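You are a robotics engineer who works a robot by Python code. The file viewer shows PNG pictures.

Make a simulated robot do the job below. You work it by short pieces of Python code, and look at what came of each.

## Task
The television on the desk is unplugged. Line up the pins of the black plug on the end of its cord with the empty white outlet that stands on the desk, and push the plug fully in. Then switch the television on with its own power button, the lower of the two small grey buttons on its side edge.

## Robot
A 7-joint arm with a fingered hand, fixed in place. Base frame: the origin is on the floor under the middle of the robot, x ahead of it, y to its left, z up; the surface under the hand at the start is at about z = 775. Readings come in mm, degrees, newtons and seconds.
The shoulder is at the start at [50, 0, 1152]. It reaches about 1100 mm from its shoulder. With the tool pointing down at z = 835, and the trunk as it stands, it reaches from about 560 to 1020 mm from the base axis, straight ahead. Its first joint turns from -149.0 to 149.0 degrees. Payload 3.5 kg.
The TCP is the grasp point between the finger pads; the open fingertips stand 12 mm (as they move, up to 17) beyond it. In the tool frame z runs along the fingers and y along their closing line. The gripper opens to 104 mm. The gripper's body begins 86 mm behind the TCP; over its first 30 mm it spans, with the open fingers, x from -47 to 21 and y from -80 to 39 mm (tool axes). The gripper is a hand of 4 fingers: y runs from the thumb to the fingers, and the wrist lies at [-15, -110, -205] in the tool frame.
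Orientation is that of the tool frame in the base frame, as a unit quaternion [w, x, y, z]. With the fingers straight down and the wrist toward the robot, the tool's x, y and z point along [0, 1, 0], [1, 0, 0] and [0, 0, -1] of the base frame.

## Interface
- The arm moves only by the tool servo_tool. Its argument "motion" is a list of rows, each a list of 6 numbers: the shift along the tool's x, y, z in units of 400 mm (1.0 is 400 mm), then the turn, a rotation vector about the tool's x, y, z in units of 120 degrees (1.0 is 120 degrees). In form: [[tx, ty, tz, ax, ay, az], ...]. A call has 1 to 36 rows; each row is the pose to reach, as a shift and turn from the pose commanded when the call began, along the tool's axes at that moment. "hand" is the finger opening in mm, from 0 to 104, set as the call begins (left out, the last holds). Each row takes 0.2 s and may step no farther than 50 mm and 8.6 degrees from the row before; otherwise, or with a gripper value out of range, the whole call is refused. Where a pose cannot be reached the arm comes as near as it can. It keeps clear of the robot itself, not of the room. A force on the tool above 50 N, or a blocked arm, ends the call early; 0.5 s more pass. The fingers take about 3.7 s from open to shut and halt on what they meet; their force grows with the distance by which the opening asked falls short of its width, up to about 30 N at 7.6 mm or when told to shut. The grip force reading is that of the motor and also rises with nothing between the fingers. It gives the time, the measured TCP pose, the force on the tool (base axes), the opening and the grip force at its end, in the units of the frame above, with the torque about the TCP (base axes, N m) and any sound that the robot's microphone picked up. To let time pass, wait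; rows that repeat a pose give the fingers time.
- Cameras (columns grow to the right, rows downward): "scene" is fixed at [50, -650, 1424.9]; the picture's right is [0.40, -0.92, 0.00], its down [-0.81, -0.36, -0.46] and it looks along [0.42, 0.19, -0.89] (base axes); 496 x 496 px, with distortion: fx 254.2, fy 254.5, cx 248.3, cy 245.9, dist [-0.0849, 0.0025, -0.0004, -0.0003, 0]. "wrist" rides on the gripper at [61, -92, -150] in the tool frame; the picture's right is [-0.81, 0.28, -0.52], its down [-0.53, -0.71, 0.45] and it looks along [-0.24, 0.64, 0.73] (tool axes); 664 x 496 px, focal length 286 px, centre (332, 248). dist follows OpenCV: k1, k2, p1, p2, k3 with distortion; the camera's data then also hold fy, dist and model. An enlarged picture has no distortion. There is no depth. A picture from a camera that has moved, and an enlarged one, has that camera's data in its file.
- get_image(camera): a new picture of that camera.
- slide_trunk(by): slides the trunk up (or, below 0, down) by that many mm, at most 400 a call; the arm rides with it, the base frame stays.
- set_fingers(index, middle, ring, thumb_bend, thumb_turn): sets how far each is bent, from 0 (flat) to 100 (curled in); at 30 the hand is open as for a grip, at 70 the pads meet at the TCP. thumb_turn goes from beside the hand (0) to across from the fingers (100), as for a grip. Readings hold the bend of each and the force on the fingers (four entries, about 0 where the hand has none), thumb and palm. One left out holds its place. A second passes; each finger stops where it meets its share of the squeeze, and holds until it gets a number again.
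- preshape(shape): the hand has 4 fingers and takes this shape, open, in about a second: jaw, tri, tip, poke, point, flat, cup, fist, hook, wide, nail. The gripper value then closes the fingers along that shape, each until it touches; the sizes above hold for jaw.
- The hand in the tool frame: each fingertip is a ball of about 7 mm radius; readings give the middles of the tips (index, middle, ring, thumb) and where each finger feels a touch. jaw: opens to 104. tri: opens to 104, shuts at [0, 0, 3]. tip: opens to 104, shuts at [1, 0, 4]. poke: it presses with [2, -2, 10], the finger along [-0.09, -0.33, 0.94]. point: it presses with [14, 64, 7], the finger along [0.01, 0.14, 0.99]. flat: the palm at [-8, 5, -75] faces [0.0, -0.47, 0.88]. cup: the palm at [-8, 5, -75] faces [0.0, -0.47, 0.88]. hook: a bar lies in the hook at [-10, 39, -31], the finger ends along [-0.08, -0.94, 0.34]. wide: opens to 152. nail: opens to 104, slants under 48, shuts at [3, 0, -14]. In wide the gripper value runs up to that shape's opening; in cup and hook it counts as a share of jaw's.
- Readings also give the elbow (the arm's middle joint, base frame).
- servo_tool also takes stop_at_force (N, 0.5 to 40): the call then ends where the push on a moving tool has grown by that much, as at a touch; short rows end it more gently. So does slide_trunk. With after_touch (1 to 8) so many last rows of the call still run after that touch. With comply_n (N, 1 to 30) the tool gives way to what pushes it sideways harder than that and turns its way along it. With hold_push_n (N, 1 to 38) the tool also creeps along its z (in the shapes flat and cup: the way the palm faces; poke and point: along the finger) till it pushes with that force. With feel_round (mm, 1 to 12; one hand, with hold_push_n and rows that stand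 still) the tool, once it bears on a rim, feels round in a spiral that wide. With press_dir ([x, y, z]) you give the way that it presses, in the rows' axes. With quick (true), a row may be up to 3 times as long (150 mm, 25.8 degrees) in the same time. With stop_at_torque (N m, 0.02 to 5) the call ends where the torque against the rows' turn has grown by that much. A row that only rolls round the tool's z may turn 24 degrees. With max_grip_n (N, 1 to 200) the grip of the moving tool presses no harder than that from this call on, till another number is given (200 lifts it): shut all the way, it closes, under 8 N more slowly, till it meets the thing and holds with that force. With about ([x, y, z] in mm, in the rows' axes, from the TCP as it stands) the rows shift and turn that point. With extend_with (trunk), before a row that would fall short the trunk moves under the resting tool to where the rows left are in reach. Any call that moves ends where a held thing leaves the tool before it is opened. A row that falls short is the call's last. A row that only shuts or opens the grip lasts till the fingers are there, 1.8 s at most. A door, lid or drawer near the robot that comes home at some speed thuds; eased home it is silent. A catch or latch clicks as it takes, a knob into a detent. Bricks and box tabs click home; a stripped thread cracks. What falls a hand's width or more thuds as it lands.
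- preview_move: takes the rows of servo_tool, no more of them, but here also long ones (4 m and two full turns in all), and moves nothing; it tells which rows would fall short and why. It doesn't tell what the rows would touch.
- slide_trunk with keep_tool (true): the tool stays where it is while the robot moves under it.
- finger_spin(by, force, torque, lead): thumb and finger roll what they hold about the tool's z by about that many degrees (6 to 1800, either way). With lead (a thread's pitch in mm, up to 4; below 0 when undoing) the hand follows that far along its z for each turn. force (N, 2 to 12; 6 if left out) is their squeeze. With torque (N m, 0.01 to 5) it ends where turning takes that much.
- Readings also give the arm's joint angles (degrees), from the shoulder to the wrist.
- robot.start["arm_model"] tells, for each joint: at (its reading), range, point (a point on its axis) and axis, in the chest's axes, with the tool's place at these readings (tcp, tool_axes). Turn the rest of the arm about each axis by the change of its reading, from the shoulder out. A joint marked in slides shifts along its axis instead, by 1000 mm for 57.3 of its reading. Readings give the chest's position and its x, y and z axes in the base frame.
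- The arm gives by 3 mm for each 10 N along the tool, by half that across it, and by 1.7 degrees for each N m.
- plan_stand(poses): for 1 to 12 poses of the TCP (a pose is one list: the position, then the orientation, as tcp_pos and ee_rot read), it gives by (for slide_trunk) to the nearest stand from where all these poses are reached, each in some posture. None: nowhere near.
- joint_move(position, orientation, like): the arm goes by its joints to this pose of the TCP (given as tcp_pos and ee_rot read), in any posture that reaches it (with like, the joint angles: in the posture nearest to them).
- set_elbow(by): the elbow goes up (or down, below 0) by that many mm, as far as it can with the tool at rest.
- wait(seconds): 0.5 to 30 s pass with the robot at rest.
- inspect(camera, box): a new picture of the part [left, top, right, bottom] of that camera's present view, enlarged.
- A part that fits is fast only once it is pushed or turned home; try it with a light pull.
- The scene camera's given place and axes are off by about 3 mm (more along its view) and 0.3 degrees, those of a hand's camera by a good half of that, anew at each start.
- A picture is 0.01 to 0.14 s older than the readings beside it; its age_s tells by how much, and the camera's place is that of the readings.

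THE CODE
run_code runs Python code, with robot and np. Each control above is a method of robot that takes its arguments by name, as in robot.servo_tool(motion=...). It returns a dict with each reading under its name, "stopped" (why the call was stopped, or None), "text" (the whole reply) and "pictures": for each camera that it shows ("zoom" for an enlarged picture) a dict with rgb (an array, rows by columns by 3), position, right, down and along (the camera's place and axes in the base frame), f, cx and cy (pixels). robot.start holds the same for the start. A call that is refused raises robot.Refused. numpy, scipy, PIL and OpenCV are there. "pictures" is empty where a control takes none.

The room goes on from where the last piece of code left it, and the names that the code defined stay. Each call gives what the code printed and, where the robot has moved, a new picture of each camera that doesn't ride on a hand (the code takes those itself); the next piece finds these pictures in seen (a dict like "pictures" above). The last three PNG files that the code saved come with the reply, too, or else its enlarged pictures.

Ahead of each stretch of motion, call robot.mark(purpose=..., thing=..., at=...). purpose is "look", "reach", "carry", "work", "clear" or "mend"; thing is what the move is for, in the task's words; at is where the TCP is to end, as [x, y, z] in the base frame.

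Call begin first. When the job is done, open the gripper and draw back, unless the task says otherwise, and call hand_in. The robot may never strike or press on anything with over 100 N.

Request:
begin()

```text
The code runs in /workdir/runs/start0.
time: 0.0
tcp_pos: [241.2, -413.4, 1109.8]
ee_rot: [0.001, 0.708, 0.707, 0.001]
force: [0.8, -0.8, 0.0]
moment: [-0.02, 0.01, 0.01]
grip_width: 103.7
grasp_force: 0.1
shape: jaw
bend: [30.0, 30.0, 30.0, 30.0, 97.0]
finger forces: [0.0, 0.0, 0.1, 0.1, 0.0, 0.0]
fingertips: [[6.0, 57.5, 3.1], [-10.2, 58.2, 4.1], [-28.2, 58.8, 0.3], [-0.3, -58.2, 2.1]]
joint angles: [79.2, 110.6, 1.9, 1.9, 36.9, -100.1, -69.1]
elbow: [113.5, -333.5, 1282.1]
trunk travel left (down, up): [-637.0, 73.0]
chest position: [-1.0, -0.3, 1150.1]
chest axes: [[1.0, 0.0002, 0.0009], [-0.0002, 1.0, 0.0002], [-0.0009, -0.0002, 1.0]]
at 0 s; pictures: scene
```

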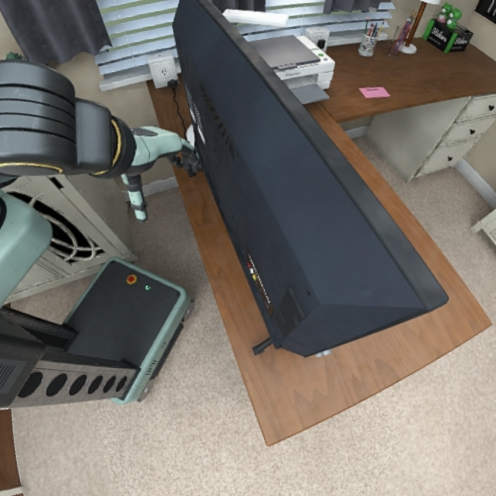

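```python
from PIL import Image
import json
print({k:v for k,v in robot.start.items() if k not in ('pictures','text')})
def save(p,name,scale=1):
    im=Image.fromarray(np.asarray(p['rgb']).astype(np.uint8))
    if scale!=1: im=im.resize((int(im.width*scale),int(im.height*scale)),Image.LANCZOS)
    im.save(name)
def meta(p): return {k:(np.round(v,4).tolist() if not isinstance(v,str) else v) for k,v in p.items() if k!='rgb'}
r=robot.get_image(camera='wrist'); W0=r['pictures']['wrist']; print(meta(W0)); save(W0,'w0.png',1.5)
r=robot.get_image(camera='scene'); S0=r['pictures']['scene']; print(meta(S0)); save(S0,'s0.png',2)
r=robot.inspect(camera='scene',box=[120,40,240,160]); Z0=r['pictures']['zoom']; print(meta(Z0), Z0['rgb'].shape); save(Z0,'z0.png',2)
```

```text
{'stopped': None, 'time': 0.0, 'tcp_pos': [241.2, -413.4, 1109.8], 'ee_rot': [0.001, 0.708, 0.707, 0.001], 'force': [0.8, -0.8, 0.0], 'moment': [-0.02, 0.01, 0.01], 'grip_width': 103.7, 'grasp_force': 0.1, 'shape': 'jaw', 'bend': [30.0, 30.0, 30.0, 30.0, 97.0], 'finger forces': [0.0, 0.0, 0.1, 0.1, 0.0, 0.0], 'fingertips': [[6.0, 57.5, 3.1], [-10.2, 58.2, 4.1], [-28.2, 58.8, 0.3], [-0.3, -58.2, 2.1]], 'joint angles': [79.2, 110.6, 1.9, 1.9, 36.9, -100.1, -69.1], 'elbow': [113.5, -333.5, 1282.1], 'trunk travel left (down, up)': [-637.0, 73.0], 'chest position': [-1.0, -0.3, 1150.1], 'chest axes': [[1.0, 0.0002, 0.0009], [-0.0002, 1.0, 0.0002], [-0.0009, -0.0002, 1.0]], 'arm_model': {'at': [79.2, 110.63, 1.89, 1.89, 36.91, -100.13, -69.05], 'range': [[-147.0, 147.0], [38.0, 138.0], [0.0, 14.0], [0.0, 14.0], [-164.0, 164.0], [-115.0, 115.0], [-172.0, 172.0]], 'point': [[51.0, 0.2, -129.4], [51.1, 0.3, 0.6], [106.1, -287.5, 110.9], [115.4, -336.2, 129.6], [115.4, -336.2, 129.6], [133.0, -428.2, 164.8], [172.1, -428.2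, 112.9]], 'axis': [[-0.0009, -0.0002, -1.0], [-0.9823, -0.1874, 0.001], [0.1757, -0.9192, 0.3523], [0.1757, -0.9192, 0.3523], [0.1757, -0.9192, 0.3523], [-0.7463, -0.3578, -0.5613], [0.6011, -0.0001, -0.7992]], 'slides': [False, False, True, True, False, False, False], 'tcp': [243.3, -413.2, -40.5], 'tool_axes': [[-0.0002, 1.0, -0.0003], [1.0, 0.0002, -0.0009], [-0.0009, -0.0003, -1.0]]}}
{'position': [149.6, -351.2, 1259.6], 'right': [0.2749, -0.8108, 0.5168], 'down': [-0.7132, -0.5324, -0.4559], 'along': [0.6448, -0.2432, -0.7247], 'f': 286.1, 'cx': 332.0, 'cy': 248.0, 'age_s': 0.048}
{'position': [50.0, -650.0, 1424.9], 'right': [0.4011, -0.916, 0.0], 'down': [-0.8117, -0.3554, -0.4635], 'along': [0.4246, 0.1859, -0.8861], 'f': 254.2, 'cx': 248.3, 'cy': 245.9, 'fy': 254.5, 'dist': [-0.0849, 0.0025, -0.0004, -0.0003, 0.0], 'model': 'radial', 'age_s': 0.078}
{'position': [50.0, -650.0, 1424.9], 'right': [0.4011, -0.916, 0.0], 'down': [-0.8117, -0.3554, -0.4635], 'along': [0.4246, 0.1859, -0.8861], 'f': 906.9, 'cx': 513.9, 'cy': 804.8, 'age_s': 0.078} (496, 496, 3)
at 0 s; pictures: w0.png, s0.png, z0.png
```

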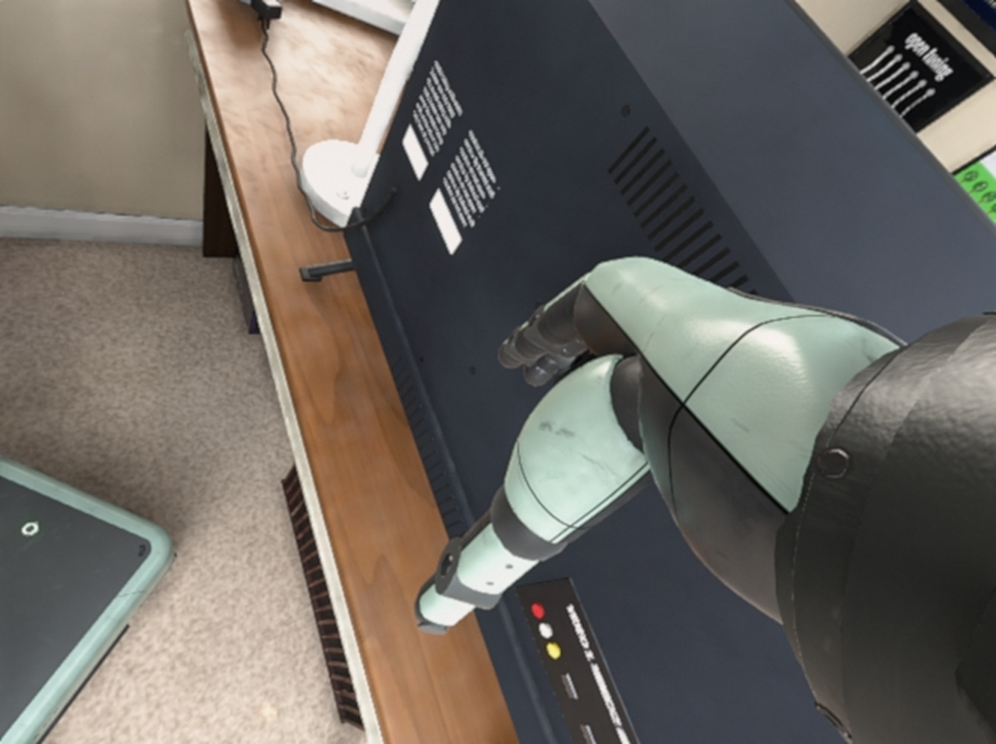

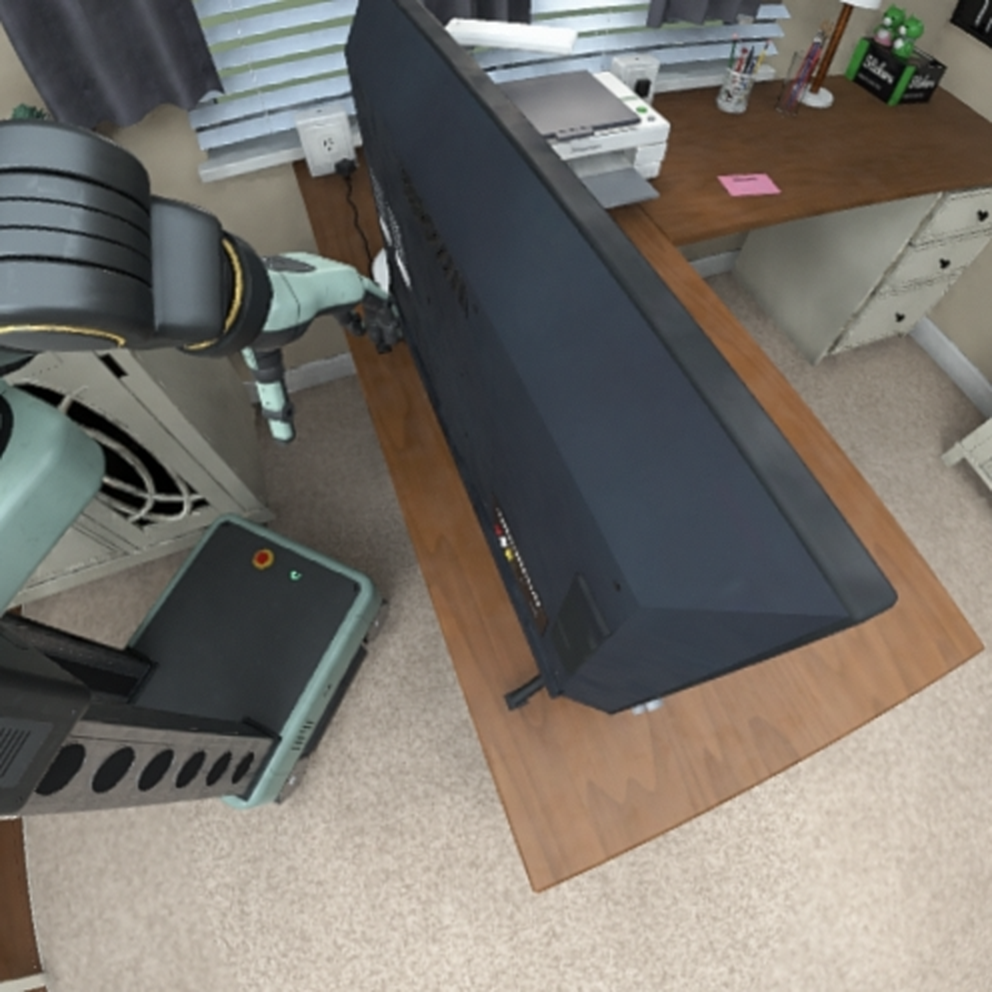

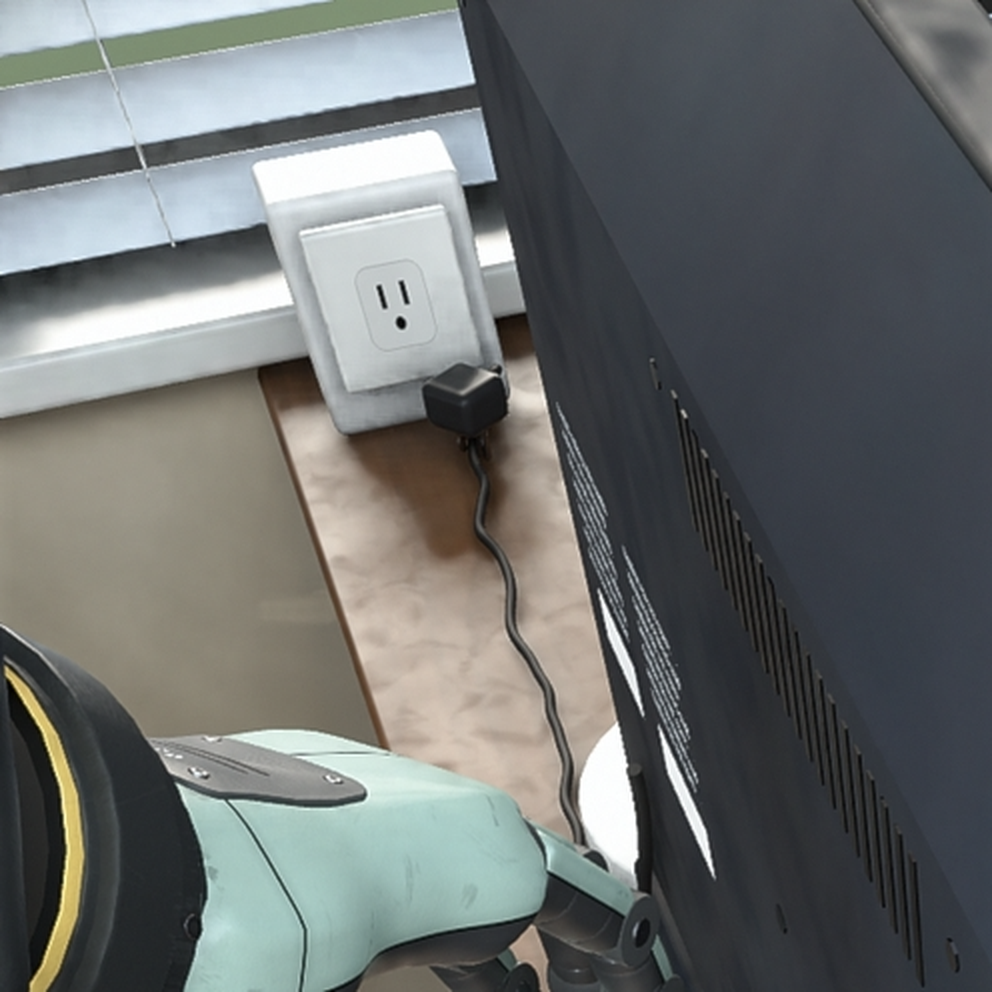

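```python
def insp(cam,box,name,scale=2):
    r=robot.inspect(camera=cam,box=box); Z=r['pictures']['zoom']; print(name,meta(Z), Z['rgb'].shape); save(Z,name,scale); return Z
Z1=insp('scene',[143,50,193,100],'z1.png')
Z2=insp('wrist',[140,0,220,60],'z2.png')
Z3=insp('scene',[290,320,350,380],'z3.png')
```

```text
z1.png {'position': [50.0, -650.0, 1424.9], 'right': [0.4011, -0.916, 0.0], 'down': [-0.8117, -0.3554, -0.4635], 'along': [0.4246, 0.1859, -0.8861], 'f': 2093.2, 'cx': 950.0, 'cy': 1736.4, 'age_s': 0.078} (496, 496, 3)
z2.png {'position': [149.6, -351.2, 1259.6], 'right': [0.2749, -0.8108, 0.5168], 'down': [-0.7132, -0.5324, -0.4559], 'along': [0.6448, -0.2432, -0.7247], 'f': 2365.4, 'cx': 1588.5, 'cy': 2050.1, 'age_s': 0.048} (496, 664, 3)
z3.png {'position': [50.0, -650.0, 1424.9], 'right': [0.4011, -0.916, 0.0], 'down': [-0.8117, -0.3554, -0.4635], 'along': [0.4246, 0.1859, -0.8861], 'f': 1942.6, 'cx': -318.5, 'cy': -571.1, 'age_s': 0.078} (496, 496, 3)
at 0 s; pictures: z1.png, z2.png, z3.png
```

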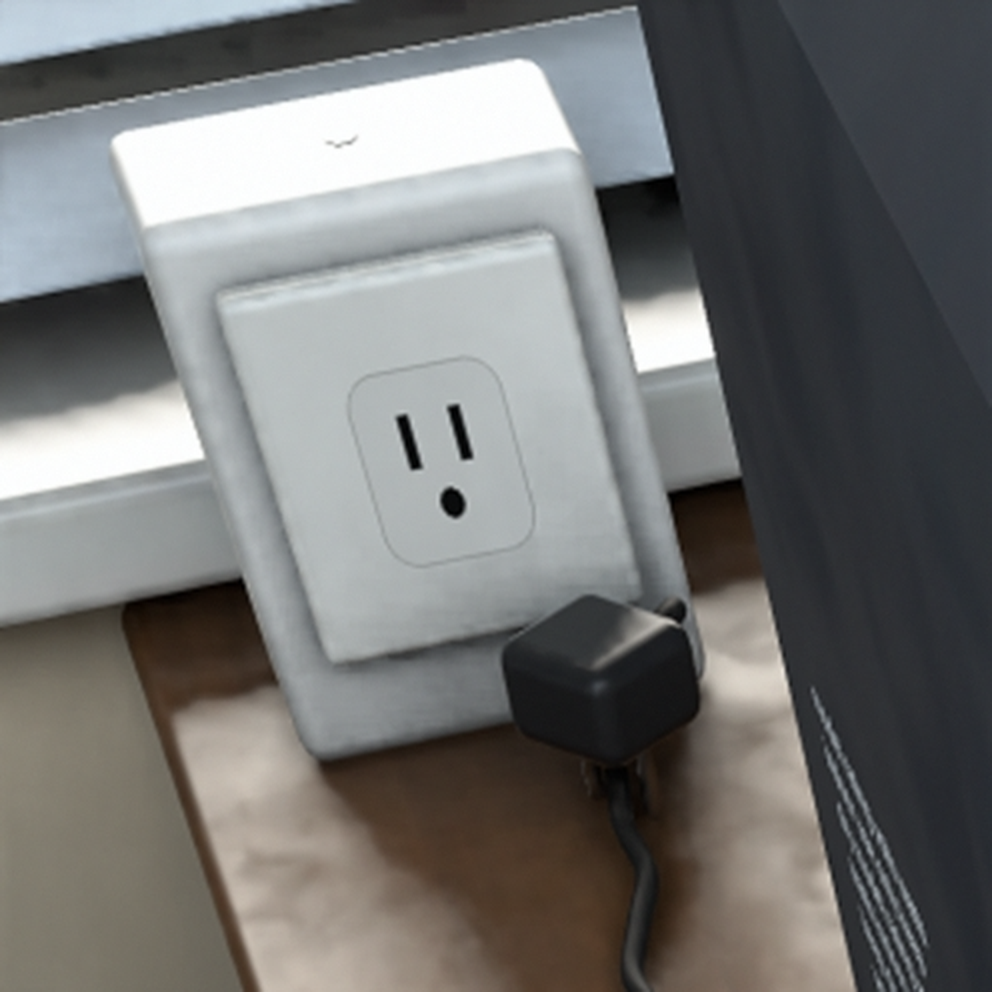

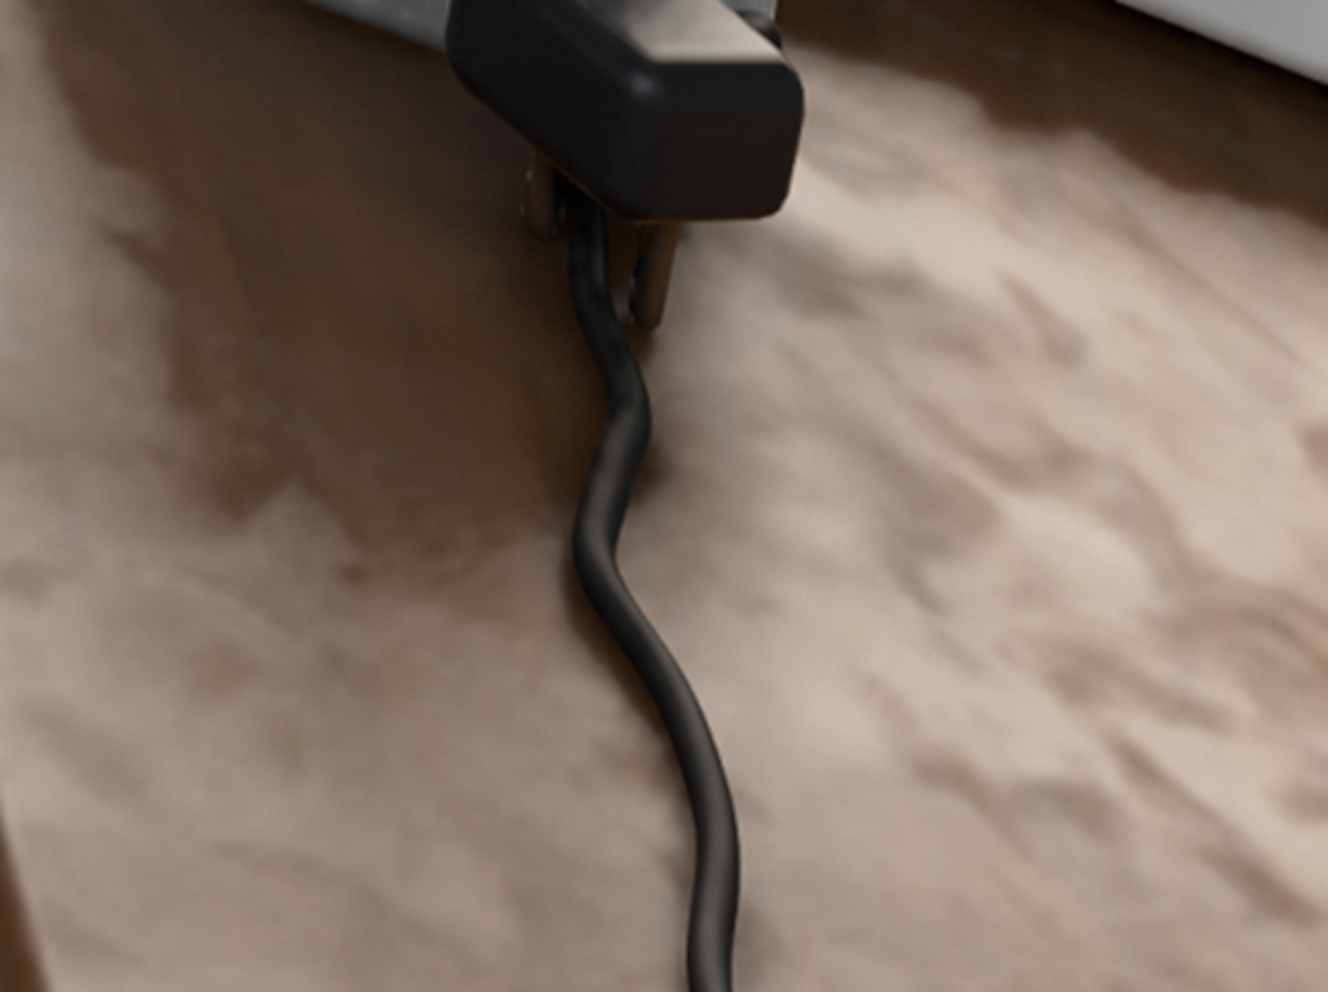

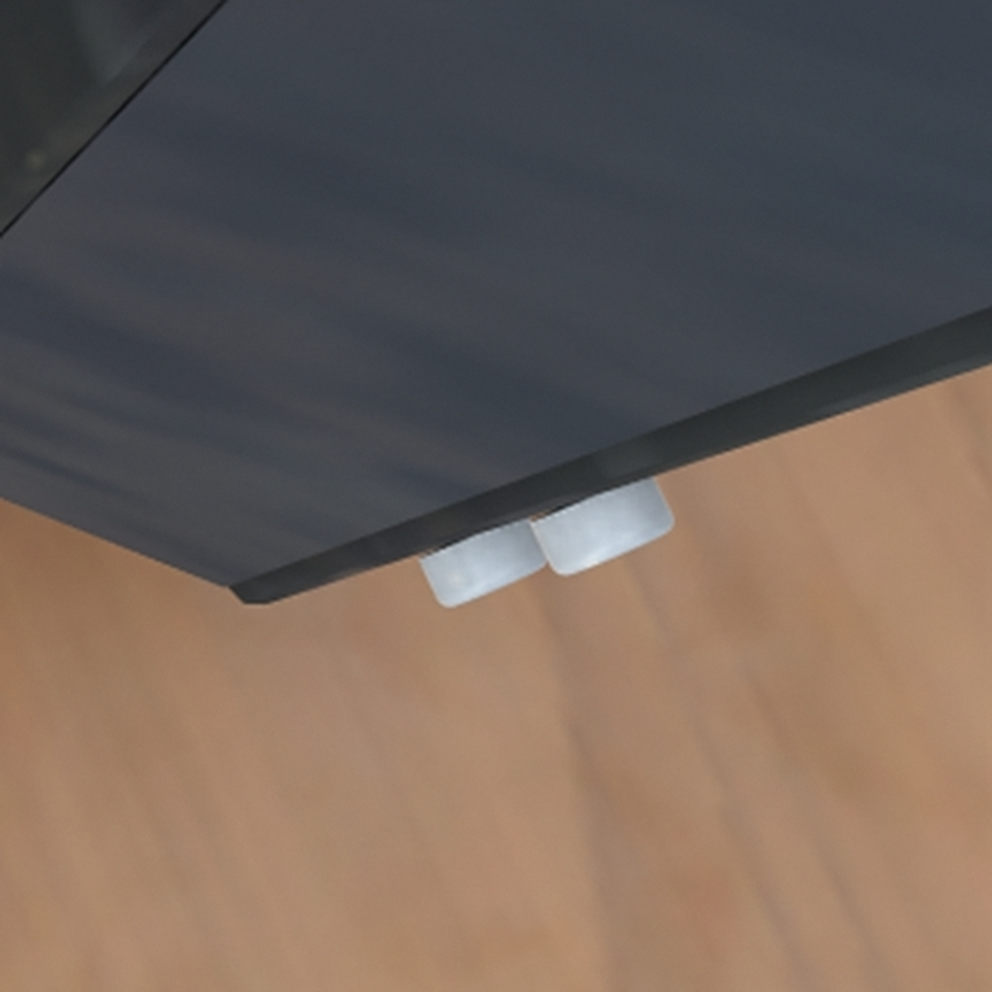

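```python
import cv2
from scipy.spatial.transform import Rotation as R
def ray(p,u,v,s=1):
    u=(u+0.5)/s-0.5 if s!=1 else u; v=(v+0.5)/s-0.5 if s!=1 else v
    if 'dist' in p and p.get('dist') is not None:
        K=np.array([[p['f'],0,p['cx']],[0,p.get('fy',p['f']),p['cy']],[0,0,1]])
        x,y=cv2.undistortPoints(np.array([[[u,v]]],float),K,np.array(p['dist'],float))[0,0]
    else:
        x=(u-p['cx'])/p['f']; y=(v-p['cy'])/p['f']
    d=np.array(p['along'])+x*np.array(p['right'])+y*np.array(p['down'])
    return np.array(p['position'],float), d/np.linalg.norm(d)
def hit(p,u,v,s=1,ax=2,val=775):
    o,d=ray(p,u,v,s); return o+d*(val-o[ax])/d[ax]
def tri(*rays):
    A=np.zeros((3,3)); b=np.zeros(3)
    for o,d in rays:
        M=np.eye(3)-np.outer(d,d); A+=M; b+=M@o
    X=np.linalg.solve(A,b)
    return X,[round(float(np.linalg.norm(np.cross(X-o,d))),2) for o,d in rays]
def proj(p,X,s=1):
    X=np.atleast_2d(X)-np.array(p['position']); z=X@np.array(p['along']); x=X@np.array(p['right'])/z; y=X@np.array(p['down'])/z
    if p.get('dist') is not None:
        k1,k2,p1,p2,k3=p['dist']; r2=x*x+y*y; f=1+k1*r2+k2*r2*r2
        x,y=x*f+2*p1*x*y+p2*(r2+2*x*x), y*f+p1*(r2+2*y*y)+2*p2*x*y
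    uv=np.c_[p['cx']+p['f']*x,p['cy']+p.get('fy',p['f'])*y]
    return (uv+0.5)*s-0.5
np.set_printoptions(precision=1,suppress=True)
for n,(u,v) in dict(deskNL=(537,891),deskNR=(984,648),deskFL=(294,163),foot=(512,705),inner=(679,246)).items(): print(n,hit(S0,u,v,2))
print('outlet bottom L',hit(Z1,320,759,2),'R',hit(Z1,705,680,2))
print('desk corner',hit(Z1,125,605,2))
print('plug corner',tri(ray(Z1,598,686,2),ray(Z2,642,84,2)))
print('plug corner bottom',tri(ray(Z1,613,766,2),ray(Z2,628,218,2)))
print('cord bend1',tri(ray(Z1,648,875,2),ray(Z2,630,410,2)))
print('cord bend2',tri(ray(Z1,631,965,2),ray(Z2,594,540,2)))
print('foot wrist',hit(W0,303,275,1.5), 'desk edge', hit(W0,187,5,1.5),hit(W0,385,740,1.5))
print('lamp base',hit(W0,340,185,1.5,val=790),hit(W0,302,180,1.5,val=785))
print('red jack',tri(ray(S0,497,528,2),ray(W0,538,610,1.5)))
print('yellow jack',tri(ray(S0,508,554,2),ray(W0,553,651,1.5)))
print('screw',tri(ray(Z0,655,374,2),ray(W0,626,111,1.5)))
print('cord exit',tri(ray(Z0,636,768,2),ray(W0,394,190,1.5)))
```

```text
deskNL [ -61.2 -745.3  775. ]
deskNR [  408.3 -1219.3   775. ]
deskFL [973.8 279.5 775. ]
foot [ 105.2 -645.4  775. ]
inner [1021.9 -625.4  775. ]
outlet bottom L [937.3 195.9 775. ] R [1009.5  121.3  775. ]
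desk corner [976.6 284.9 775. ]
plug corner (array([969.9, 125.8, 797.6]), [4.88, 4.88])
plug corner bottom (array([962.6, 121.4, 782.2]), [4.72, 4.72])
cord bend1 (array([957.2, 114.5, 758.4]), [4.66, 4.66])
cord bend2 (array([919.7,  96.1, 759.4]), [4.36, 4.36])
foot wrist [ 535.1 -211.8  775. ] desk edge [870.8 195.6 775. ] [ 134.5 -539.1  775. ]
lamp base [ 709.8 -162.3  790. ] [ 675.5 -121.6  785. ]
red jack (array([ 245.3, -564.3,  936.6]), [0.07, 0.07])
yellow jack (array([ 223.4, -586.1,  935.8]), [0.31, 0.31])
screw (array([ 426.2, -390.4, 1187.6]), [2.22, 2.22])
cord exit (array([ 543.7, -271. ,  963.8]), [1.75, 1.75])
at 0 s; pictures: none, as the robot has not moved
```

```python
def gam(p,name,g=0.5,scale=2):
    a=(np.asarray(p['rgb'])/255.)**g*255
    im=Image.fromarray(a.astype(np.uint8)); im=im.resize((int(im.width*scale),int(im.height*scale)),Image.BICUBIC); im.save(name)
Z4=robot.inspect(camera='scene',box=[162,75,184,97])['pictures']['zoom']; gam(Z4,'z4.png')
Z5=robot.inspect(camera='wrist',box=[158,0,198,30])['pictures']['zoom']; gam(Z5,'z5.png',scale=1.5)
A=np.array([0.71,0.704,0]);A/=np.linalg.norm(A);B=np.array([A[1],-A[0],0]);UP=np.array([0,0,1.])
def ab(X): X=np.array(X); return np.array([X@A,X@B,X[2]])
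def hitp(p,u,v,s,n,val):
    o,d=ray(p,u,v,s); return o+d*(val-o@n)/(d@n)
a0=hit(Z1,320,759,2)@A;print(a0)
for n,(u,v) in dict(tl=(143,228),tr=(582,150),bl=(320,759),br=(705,680)).items(): print(n,ab(hitp(Z1,u,v,2,A,a0)))
for n,(u,v) in dict(ptl=(221,303),ptr=(553,238),pbl=(334,663),pbr=(643,596),sl=(409,442),sr=(460,432),g=(453,502)).items(): print(n,ab(hitp(Z1,u,v,2,A,a0-6)))
Z6=insp('scene',[190,0,350,120],'z6.png')
```

```text
803.4439484468098
tl [803.4 519.5 897.6]
tr [803.4 625.7 896.6]
bl [803.4 520.8 775. ]
br [803.4 624.8 774.4]
ptl [797.4 531.6 882.4]
ptr [797.4 613.2 882.6]
pbl [797.4 531.7 800. ]
pbr [797.4 613.5 800.6]
sl [797.4 565.9 845.8]
sr [797.4 578.8 845.7]
g [797.4 572.4 830.8]
z6.png {'position': [50.0, -650.0, 1424.9], 'right': [0.4011, -0.916, 0.0], 'down': [-0.8117, -0.3554, -0.4635], 'along': [0.4246, 0.1859, -0.8861], 'f': 703.3, 'cx': 178.5, 'cy': 808.4, 'age_s': 0.078} (496, 496, 3)
at 0 s; pictures: z4.png, z5.png, z6.png
```

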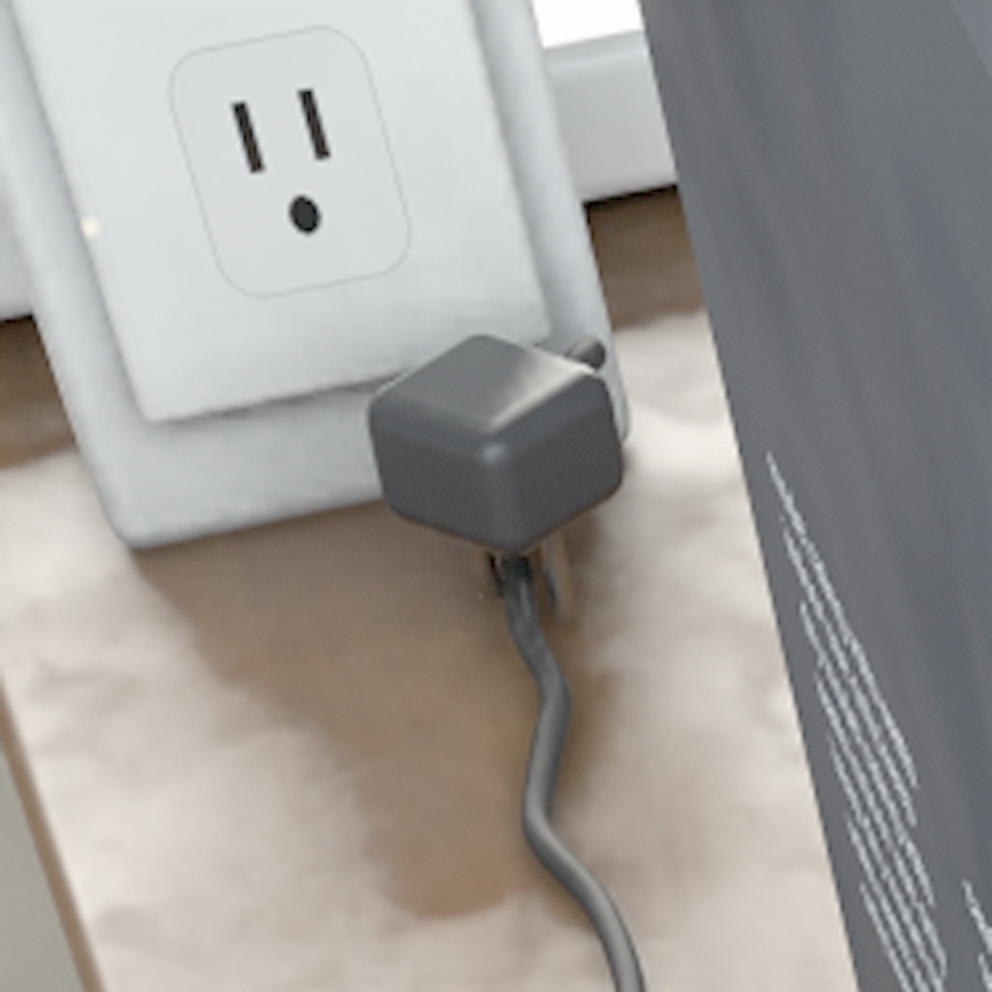

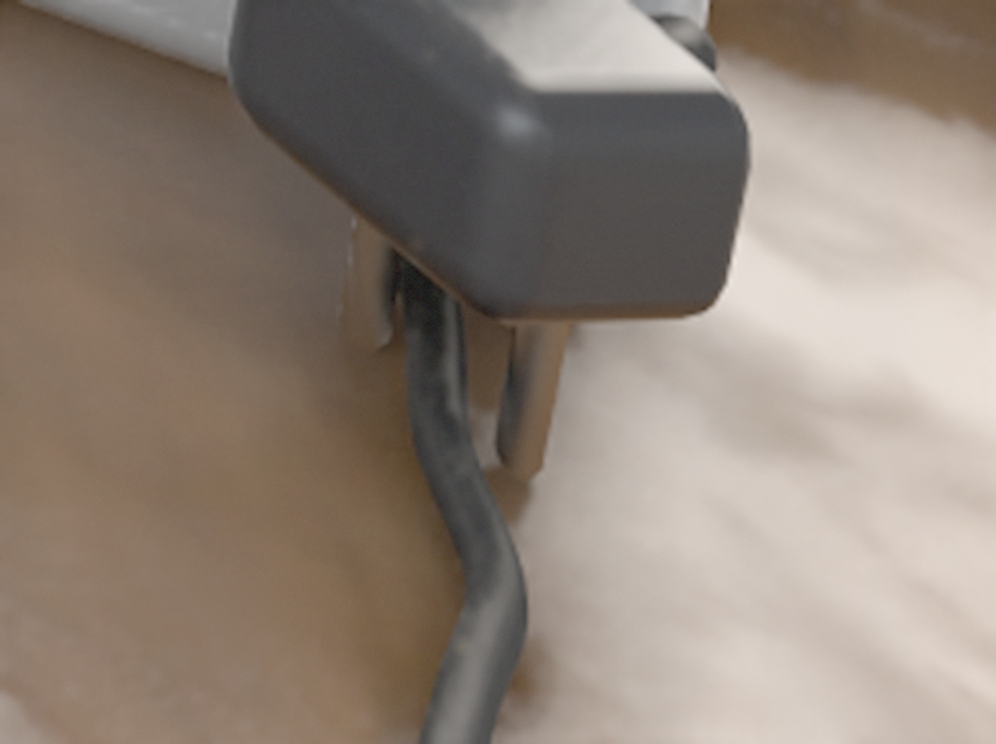

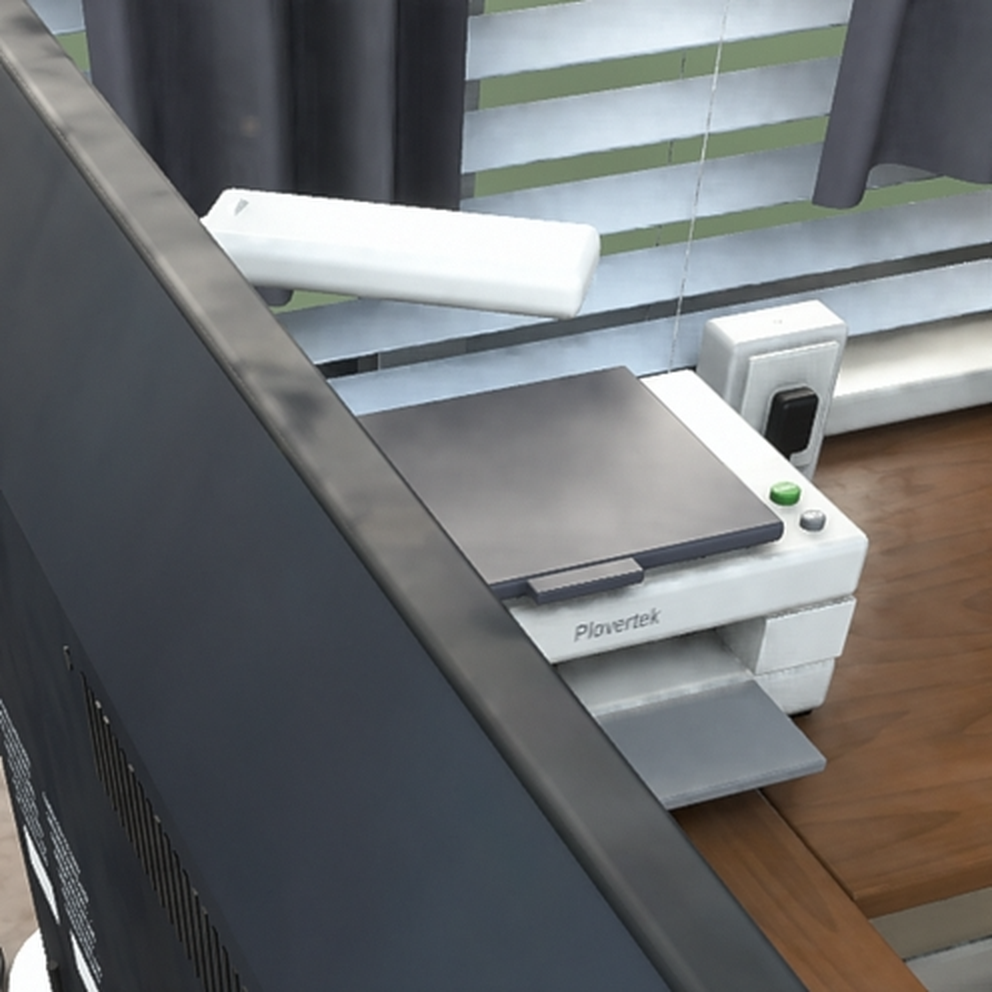

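```python
print('pinR wrist',hit(Z5,522,478,1.5),'scene',hit(Z4,560,615,2))
print('pinL wrist',hit(Z5,370,347,1.5),'scene',hit(Z4,489,598,2))
for z in (815,822,830):
    print(z,[hit(Z4,u,v,2,val=z)[:2] for u,v in [(490,450),(372,398),(480,335),(600,378)]], hit(Z5,515,115,1.5,val=z)[:2])
print('printer',hit(W0,312,0,1.5,val=780),hit(W0,400,36,1.5,val=780), ab(hit(W0,312,0,1.5,val=780)),ab(hit(W0,400,36,1.5,val=780)))
print('lamp pole base',ab(hit(W0,360,172,1.5,val=797)))
for z in (1000,1100,1150,1200): print(z,'lamp head',ab(hit(Z6,215,205,2,val=z)),ab(hit(Z6,595,250,2,val=z)),'pole',ab(hit(W0,428,0,1.5,val=z)))
AM=robot.start['arm_model']
def Q2R(q): return R.from_quat([q[1],q[2],q[3],q[0]])
def R2Q(r): x,y,z,w=r.as_quat(); return [float(w),float(x),float(y),float(z)]
def fk(q,chest=np.array([-1,-0.3,1150.1])):
    T=np.eye(4); pts=[]
    for i in range(7):
        p=np.array(AM['point'][i]); ax=np.array(AM['axis'][i]); ax/=np.linalg.norm(ax); dq=q[i]-AM['at'][i]
        M=np.eye(4)
        if AM['slides'][i]: M[:3,3]=ax*dq*1000/57.3
        else:
            Rm=R.from_rotvec(ax*np.radians(dq)).as_matrix(); M[:3,:3]=Rm; M[:3,3]=p-Rm@p
        T=T@M; pts.append(T[:3,:3]@p+T[:3,3]+chest)
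    return T[:3,:3]@np.array(AM['tcp'])+T[:3,3]+chest, R.from_matrix(T[:3,:3]@np.array(AM['tool_axes']).T), pts
from scipy.optimize import least_squares
def ik(P,Rr,q0,chest=np.array([-1,-0.3,1150.1])):
    def ex(v): return [v[0],v[1],v[2],v[2],v[3],v[4],v[5]]
    def f(v):
        p,r,_=fk(ex(v),chest); return np.r_[p-P,200*(r*Rr.inv()).as_rotvec()]
    s=least_squares(f,[q0[0],q0[1],q0[2],q0[4],q0[5],q0[6]])
    return np.array(ex(s.x)),s.cost
def frame(y,z):
    z=np.array(z,float);z/=np.linalg.norm(z); y=np.array(y,float); y-=z*(y@z); y/=np.linalg.norm(y)
    return R.from_matrix(np.c_[np.cross(y,z),y,z])
q0=robot.start['joint angles']
for t in (0,15,30,45):
    c,s=np.cos(np.radians(t)),np.sin(np.radians(t))
    Rg=frame([0,1,0],[s,0,-c]); q,e=ik(np.array([935,105,808]),Rg,[0,90,10,10,30,-80,-60]); print(t,q,e,fk(q)[2][5])
    Ri=frame(B,A*c-UP*s); q,e=ik(A*780+B*572+UP*840,Ri,q); print('   ins',q,e,ab(fk(q)[2][5]))
```

```text
pinR wrist [960. 116. 775.] scene [951.6 102.6 775. ]
pinL wrist [962.2 135.3 775. ] scene [950.8 119.  775. ]
815 [array([937.5,  97.6]), array([943.5, 128.4]), array([970.8, 120.6]), array([967.4,  90.9])] [948.7 114.9]
822 [array([927.4,  89.1]), array([933.2, 119.5]), array([960.2, 111.8]), array([956.9,  82.4])] [936.2 107.5]
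830 [array([915.7,  79.3]), array([921.5, 109.3]), array([948.1, 101.6]), array([944.9,  72.6])] [921.8  99.2]
printer [1140.9  143.1  780. ] [1275.7    3.8  780. ] [910.9 701.7 780. ] [908.5 895.5 780. ]
lamp pole base [417.3 652.5 797. ]
1000 lamp head [ 889.6  893.6 1000. ] [ 724.2 1115.9 1000. ] pole [ 556.9  736.4 1000. ]
1100 lamp head [ 580.9  800.2 1100. ] [ 454.4  970.2 1100. ] pole [ 288.   589.4 1100. ]
1150 lamp head [ 426.5  753.5 1150. ] [ 319.5  897.4 1150. ] pole [ 153.6  515.9 1150. ]
1200 lamp head [ 272.2  706.8 1200. ] [ 184.6  824.5 1200. ] pole [  19.2  442.3 1200. ]
0 [  0.3  81.4  14.6  14.6  37.3 -83.3 -95.5] 4.3023791676298495e-26 [ 950.    -5.5 1013.2]
   ins [ -6.4  64.7  10.3  10.3 176.9 -25.4 -87.2] 1.0668134123523641e-23 [574.8 461.5 825. ]
15 [   0.4   80.6   13.1   13.1   39.7  -70.9 -105.6] 1.082672021514834e-19 [ 896.4   -5.5 1010.1]
   ins [ -6.6  68.5   9.8   9.8 178.8  -9.6 -98. ] 4.065008922073831e-24 [577.9 461.5 878.6]
30 [   0.4   78.9   11.8   11.8   45.1  -58.5 -118.1] 7.135680440268267e-25 [845.4  -5.5 993.2]
   ins [ -7.4  72.6   9.7   9.7 150.8   7.  -78.7] 2.535965203598861e-25 [594.8 461.5 929.6]
45 [   0.4   76.1   10.7   10.7   55.8  -47.1 -135.3] 1.361255997557638e-25 [800.5  -5.5 963.7]
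   ins [ -8.9  76.4  10.   10.  156.4  23.  -92.9] 1.6098580315684646e-26 [624.3 461.5 974.5]
at 0 s; pictures: none, as the robot has not moved
```

```python
from scipy.interpolate import CubicSpline, PchipInterpolator
from scipy.spatial.transform import Slerp, RotationSpline
LAST=dict(robot.start)
def pose(r=None):
    r=r or LAST; return np.array(r['tcp_pos'],float),Q2R(r['ee_rot'])
def show(r):
    print({k:r[k] for k in r if k not in ('pictures','text','chest axes','elbow','arm_model','trunk travel left (down, up)')})
def torows(poses,base=None):
    P0,R0=base or pose()
    return [[float(v) for v in np.r_[R0.inv().apply(P-P0)/400,np.degrees((R0.inv()*Rr).as_rotvec())/120]] for P,Rr in poses]
def path(way,vmax=40,wmax=7,n=None,base=None):
    way=[base or pose()]+[(np.array(p,float),r) for p,r in way]
    seg=[max(np.linalg.norm(way[i+1][0]-way[i][0])/vmax,np.degrees((way[i][1].inv()*way[i+1][1]).magnitude())/wmax,1e-3) for i in range(len(way)-1)]
    s=np.r_[0,np.cumsum(seg)]
    cp=PchipInterpolator(s,np.array([w[0] for w in way]))
    R0=way[0][1]; cr=PchipInterpolator(s,np.array([(R0.inv()*w[1]).as_rotvec() for w in way]))
    n=n or int(np.ceil(s[-1]*1.15))+3
    v=np.minimum(1,np.minimum(np.arange(n)+0.7,n-np.arange(n)-0.3)/3.); u=np.cumsum(v)/v.sum()*s[-1]
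    return [(cp(x),R0*R.from_rotvec(cr(x))) for x in u]
def steps(ps):
    ps=[pose()]+ps
    return max(np.linalg.norm(ps[i+1][0]-ps[i][0]) for i in range(len(ps)-1)),max(np.degrees((ps[i][1].inv()*ps[i+1][1]).magnitude()) for i in range(len(ps)-1))
def go(ps,**kw):
    global LAST
    r=robot.servo_tool(motion=torows(ps),**kw); LAST=r; show(r); return r
def check(ps,k=2):
    q=LAST['joint angles']; ch=np.array(LAST['chest position'])
    print(len(ps),steps(ps))
    for i,(P,Rr) in enumerate(ps):
        q,e=ik(P,Rr,q,ch)
        if i%k==0 or i==len(ps)-1: print(i,'tcp ab',ab(P),'wrist ab',ab(fk(q,ch)[2][5]),q)
    print(robot.preview_move(motion=torows(ps))['text'])
t=np.radians(40); az=np.radians(-12)
dd=np.array([np.cos(az),np.sin(az),0]); ww=np.cross(UP,dd)
Rg=frame(ww,dd*np.sin(t)-UP*np.cos(t))
Ph=np.array([945,102,808])-170*Rg.apply([0,0,1])
print(Ph)
Rm=Slerp([0,1],R.concatenate([pose()[1],Rg]))(0.42)
ps=path([([560,-115,1075],Rm),(Ph,Rg)],vmax=42)
check(ps)
```

```text
[838.1 124.7 938.2]
26 (np.float64(36.349900856387386), np.float64(5.0338235465762695))
0 tcp ab [-111.3  463.5 1109.8] wrist ab [-201.1  395.6 1314.4] [ 78.6 110.8   1.7   1.7  37.2 -99.8 -68.8]
2 tcp ab [ -58.   464.1 1108.9] wrist ab [-150.6  395.  1311.9] [ 72.6 111.7   1.    1.   37.  -97.5 -66.6]
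4 tcp ab [  13.9  465.4 1105.9] wrist ab [ -83.   394.6 1306.2] [ 63.5 112.4   0.3   0.3  36.1 -93.3 -63.9]
6 tcp ab [  85.2  467.1 1101. ] wrist ab [ -16.8  395.  1298.4] [ 53.5 112.1  -0.2  -0.2  34.5 -88.  -61.6]
8 tcp ab [ 155.7  469.2 1094.5] wrist ab [  48.1  396.5 1288.6] [ 43.3 110.9  -0.4  -0.4  32.4 -81.9 -60.2]
10 tcp ab [ 225.4  471.8 1086.7] wrist ab [ 111.8  399.1 1277.4] [ 33.4 108.9  -0.2  -0.2  30.2 -75.5 -59.7]
12 tcp ab [ 294.4  474.9 1078. ] wrist ab [ 174.5  403.  1265.1] [ 24.5 106.3   0.3   0.3  28.3 -69.3 -60.5]
14 tcp ab [ 362.6  478.4 1067. ] wrist ab [ 236.1  408.3 1250.4] [ 17.  103.3   1.    1.   27.2 -63.5 -62.9]
16 tcp ab [ 430.1  482.3 1049.3] wrist ab [ 296.5  415.4 1228.9] [ 10.8  99.7   1.9   1.9  27.3 -58.  -67.8]
18 tcp ab [ 496.8  486.7 1025.8] wrist ab [ 356.1  424.4 1201.5] [  5.8  95.8   3.1   3.1  28.7 -53.2 -74.9]
20 tcp ab [562.8 491.5 997.8] wrist ab [ 415.2  435.5 1169.9] [  1.7  92.    4.4   4.4  31.4 -49.3 -84.2]
22 tcp ab [628.1 496.7 966.5] wrist ab [ 474.2  448.7 1135.4] [ -1.5  88.6   5.8   5.8  34.8 -46.8 -95.2]
24 tcp ab [675.5 500.9 942.2] wrist ab [ 517.6  459.6 1109.3] [  -3.4   86.4    7.     7.    37.6  -45.8 -103.8]
25 tcp ab [683.  501.6 938.2] wrist ab [ 524.6  461.4 1105.1] [  -3.7   86.     7.2    7.2   38.   -45.7 -105.3]
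would fall short: row 6, 7, 8, 9, 10, 11, 12, 13, 14, 15 (row 6: joint 3, 4 at its end (1 is at the shoulder); short by 24.0 mm and 2.0 degrees; another posture of the arm reaches the last pose; with extend_with the robot looks for a place from which the rows are in reach)
fingertips at the last pose, as now bent (base frame): [[847.0, 183.0, 931.0], [861.0, 181.0, 941.0], [871.0, 179.0, 955.0], [827.0, 68.0, 936.0]]
at 0 s; pictures: scene
```

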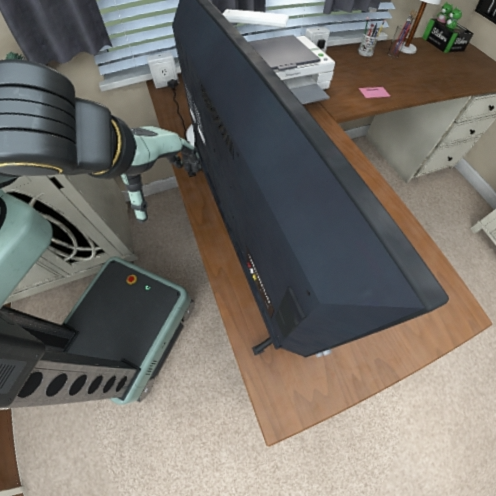

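```python
def P_(a,b,z): return A*a+B*b+UP*z
def grasp_rot(azd,td):
    t=np.radians(td); az=np.radians(azd); dd=np.array([np.cos(az),np.sin(az),0]); return frame(np.cross(UP,dd),dd*np.sin(t)-UP*np.cos(t))
Ph=np.array([945,102,808])-170*Rg.apply([0,0,1])
ps=path([(P_(30,466,1128),grasp_rot(-65,2)),(P_(200,470,1120),grasp_rot(-45,10)),(P_(420,480,1060),grasp_rot(-28,24)),(Ph,Rg)],vmax=46)
check(ps)
```

```text
25 (np.float64(38.78622833437297), np.float64(5.819644120677553))
0 tcp ab [-112.1  463.5 1111.4] wrist ab [-203.2  398.2 1316.3] [  78.6  110.9    1.9    1.9   37.3 -100.7  -69.5]
2 tcp ab [ -62.8  464.3 1120.5] wrist ab [-162.3  412.9 1325.5] [  72.9  112.3    1.7    1.7   38.1 -103.4  -71.4]
4 tcp ab [   7.2  465.5 1127.5] wrist ab [ -98.4  430.9 1332.9] [  64.   113.6    1.6    1.6   38.4 -104.9  -73.1]
6 tcp ab [  81.   467.  1127.1] wrist ab [ -27.   444.  1332.8] [  54.   113.8    1.5    1.5   37.9 -103.5  -74.4]
8 tcp ab [ 158.2  468.7 1123. ] wrist ab [  48.7  448.6 1328.3] [ 43.4 113.3   1.4   1.4  36.7 -99.2 -76.2]
10 tcp ab [ 233.8  471.2 1115.8] wrist ab [ 122.   449.9 1319.8] [ 33.5 111.8   1.6   1.6  34.9 -93.2 -77.6]
12 tcp ab [ 308.1  474.1 1097.9] wrist ab [ 191.9  448.2 1298.9] [ 24.5 108.6   1.9   1.9  33.1 -85.3 -80. ]
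14 tcp ab [ 381.2  477.7 1073.6] wrist ab [ 258.8  446.2 1269.9] [ 16.7 104.4   2.4   2.4  31.9 -76.6 -83.1]
16 tcp ab [ 452.6  482.1 1048.3] wrist ab [ 323.1  446.7 1239.4] [ 10.3 100.1   3.1   3.1  31.5 -68.5 -86.6]
18 tcp ab [ 522.8  487.2 1019.8] wrist ab [ 385.4  449.2 1204.8] [  5.   95.8   4.1   4.1  32.  -61.1 -91. ]
20 tcp ab [591.9 492.8 987.5] wrist ab [ 445.9  453.3 1165.4] [  0.8  91.5   5.3   5.3  33.7 -54.2 -96.4]
22 tcp ab [656.2 498.8 953.4] wrist ab [ 501.6  458.7 1123.8] [  -2.5   87.6    6.6    6.6   36.4  -48.1 -102.4]
24 tcp ab [683.  501.6 938.2] wrist ab [ 524.6  461.4 1105.1] [  -3.7   86.     7.2    7.2   38.   -45.7 -105.3]
would fall short: row 3, 4, 5, 6, 7, 8, 9, 10, 11 (row 3: the arm would meet the robot's body; short by 26.0 mm and 5.0 degrees; another posture of the arm reaches the last pose; with extend_with the robot looks for a place from which the rows are in reach)
fingertips at the last pose, as now bent (base frame): [[847.0, 183.0, 931.0], [861.0, 181.0, 941.0], [871.0, 179.0, 955.0], [827.0, 68.0, 936.0]]
at 0 s; pictures: scene
```

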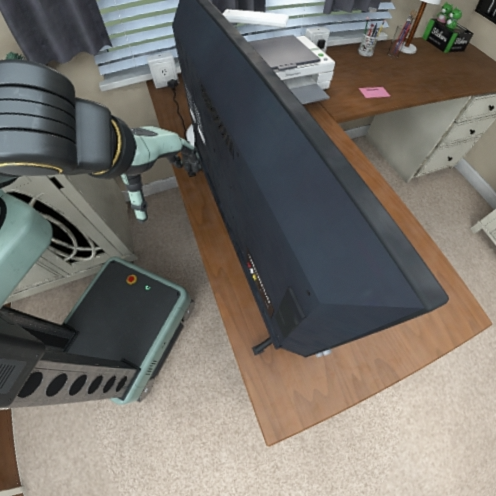

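```python
def jp(q1,q2,s,q5,q6,q7): p,r,pts=fk([q1,q2,s,s,q5,q6,q7]); return (p,r)
cands={}
for name,w in dict(
 a=[jp(62,110,1.9,36,-100,-72),jp(40,108,1.9,34,-95,-77),jp(16,102,2.6,32,-76,-84)],
 b=[jp(62,110,1.5,36,-98,-72),jp(40,108,1.5,34,-92,-77),jp(16,102,2.4,32,-75,-84)],
 c=[jp(62,110,1.3,36,-96,-72),jp(40,108,1.2,34,-90,-77),jp(16,102,2.2,32,-73,-84)]).items():
    print(name,[ab(p) for p,r in w])
    ps=path(w+[(Ph,Rg)],vmax=46); cands[name]=ps
    check(ps,4)
```

```text
a [array([  10.1,  492.2, 1102.7]), array([ 179.3,  490.8, 1085.4]), array([ 390.1,  479.5, 1053.5])]
24 (np.float64(39.57163776161903), np.float64(5.619775630848787))
0 tcp ab [-111.   466.2 1109.5] wrist ab [-201.6  400.9 1314.6] [  78.2  110.6    1.9    1.9   37.1 -100.2  -69.3]
4 tcp ab [  20.5  493.2 1102. ] wrist ab [ -80.8  458.3 1309.4] [ 60.6 109.9   1.9   1.9  35.9 -99.9 -72.3]
8 tcp ab [ 175.5  490.9 1085.9] wrist ab [  72.4  477.1 1295. ] [ 40.5 108.1   1.9   1.9  34.1 -95.2 -76.9]
12 tcp ab [ 330.2  481.2 1064.9] wrist ab [ 217.1  460.8 1268.2] [ 22.1 104.3   2.2   2.2  32.4 -82.3 -81.6]
16 tcp ab [ 479.1  481.8 1029.1] wrist ab [ 348.9  451.1 1220.6] [  8.2  97.7   3.6   3.6  31.9 -66.7 -88.4]
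20 tcp ab [623.3 493.2 969.5] wrist ab [ 473.9  455.8 1144.9] [ -1.   89.5   5.9   5.9  35.  -51.7 -99.3]
23 tcp ab [683.  501.6 938.2] wrist ab [ 524.6  461.4 1105.1] [  -3.7   86.     7.2    7.2   38.   -45.7 -105.3]
every row is in reach
fingertips at the last pose, as now bent (base frame): [[847.0, 183.0, 931.0], [861.0, 181.0, 941.0], [871.0, 179.0, 955.0], [827.0, 68.0, 936.0]]
b [array([  12.8,  487.5, 1099. ]), array([ 180.2,  489.3, 1083.3]), array([ 388.3,  477. , 1053.5])]
24 (np.float64(39.588268914102585), np.float64(5.534157543387581))
0 tcp ab [-111.   465.6 1109.1] wrist ab [-201.4  399.6 1314.1] [  78.3  110.6    1.8    1.8   37.1 -100.1  -69.3]
4 tcp ab [  21.2  488.3 1098.3] wrist ab [ -78.9  444.7 1304.7] [ 60.9 109.9   1.5   1.5  35.9 -97.8 -72.2]
8 tcp ab [ 176.   489.4 1083.8] wrist ab [  70.8  463.8 1290.7] [ 40.5 108.1   1.5   1.5  34.1 -92.2 -76.9]
12 tcp ab [ 330.6  478.9 1064. ] wrist ab [ 215.   452.7 1265.2] [ 22.  104.2   2.    2.   32.4 -80.5 -81.8]
16 tcp ab [ 479.3  479.6 1029. ] wrist ab [ 348.1  447.3 1219.5] [  8.1  97.6   3.5   3.5  31.9 -66.  -88.4]
20 tcp ab [623.4 492.3 969.5] wrist ab [ 473.7  454.9 1144.8] [ -1.   89.5   5.9   5.9  35.  -51.7 -99.3]
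23 tcp ab [683.  501.6 938.2] wrist ab [ 524.6  461.4 1105.1] [  -3.7   86.     7.2    7.2   38.   -45.7 -105.3]
every row is in reach
fingertips at the last pose, as now bent (base frame): [[847.0, 183.0, 931.0], [861.0, 181.0, 941.0], [871.0, 179.0, 955.0], [827.0, 68.0, 936.0]]
c [array([  13.5,  489.1, 1097.9]), array([ 180.5,  487.2, 1081.8]), array([ 387.8,  478. , 1055. ])]
24 (np.float64(39.66899059912311), np.float64(5.547650632230155))
0 tcp ab [-111.   465.9 1109. ] wrist ab [-201.   399.2 1313.9] [ 78.3 110.6   1.8   1.8  37.1 -99.9 -69.3]
4 tcp ab [  20.8  489.8 1097.2] wrist ab [ -78.1  437.8 1302.3] [ 61.  109.9   1.3   1.3  35.9 -95.8 -72.2]
8 tcp ab [ 175.7  487.3 1082.4] wrist ab [  69.4  453.9 1287.6] [ 40.6 108.1   1.2   1.2  34.1 -90.3 -76.9]
12 tcp ab [ 330.8  479.  1064.4] wrist ab [ 212.5  445.2 1262.9] [ 21.9 104.2   1.7   1.7  32.4 -78.3 -81.7]
16 tcp ab [ 479.7  480.9 1031. ] wrist ab [ 345.7  443.5 1218.6] [  8.   97.6   3.4   3.4  32.  -64.4 -88.6]
20 tcp ab [623.6 493.1 970.4] wrist ab [ 472.8  453.9 1144.4] [ -1.   89.5   5.9   5.9  35.2 -51.1 -99.5]
23 tcp ab [683.  501.6 938.2] wrist ab [ 524.6  461.4 1105.1] [  -3.7   86.     7.2    7.2   38.   -45.7 -105.3]
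every row is in reach
fingertips at the last pose, as now bent (base frame): [[847.0, 183.0, 931.0], [861.0, 181.0, 941.0], [871.0, 179.0, 955.0], [827.0, 68.0, 936.0]]
at 0 s; pictures: scene
```

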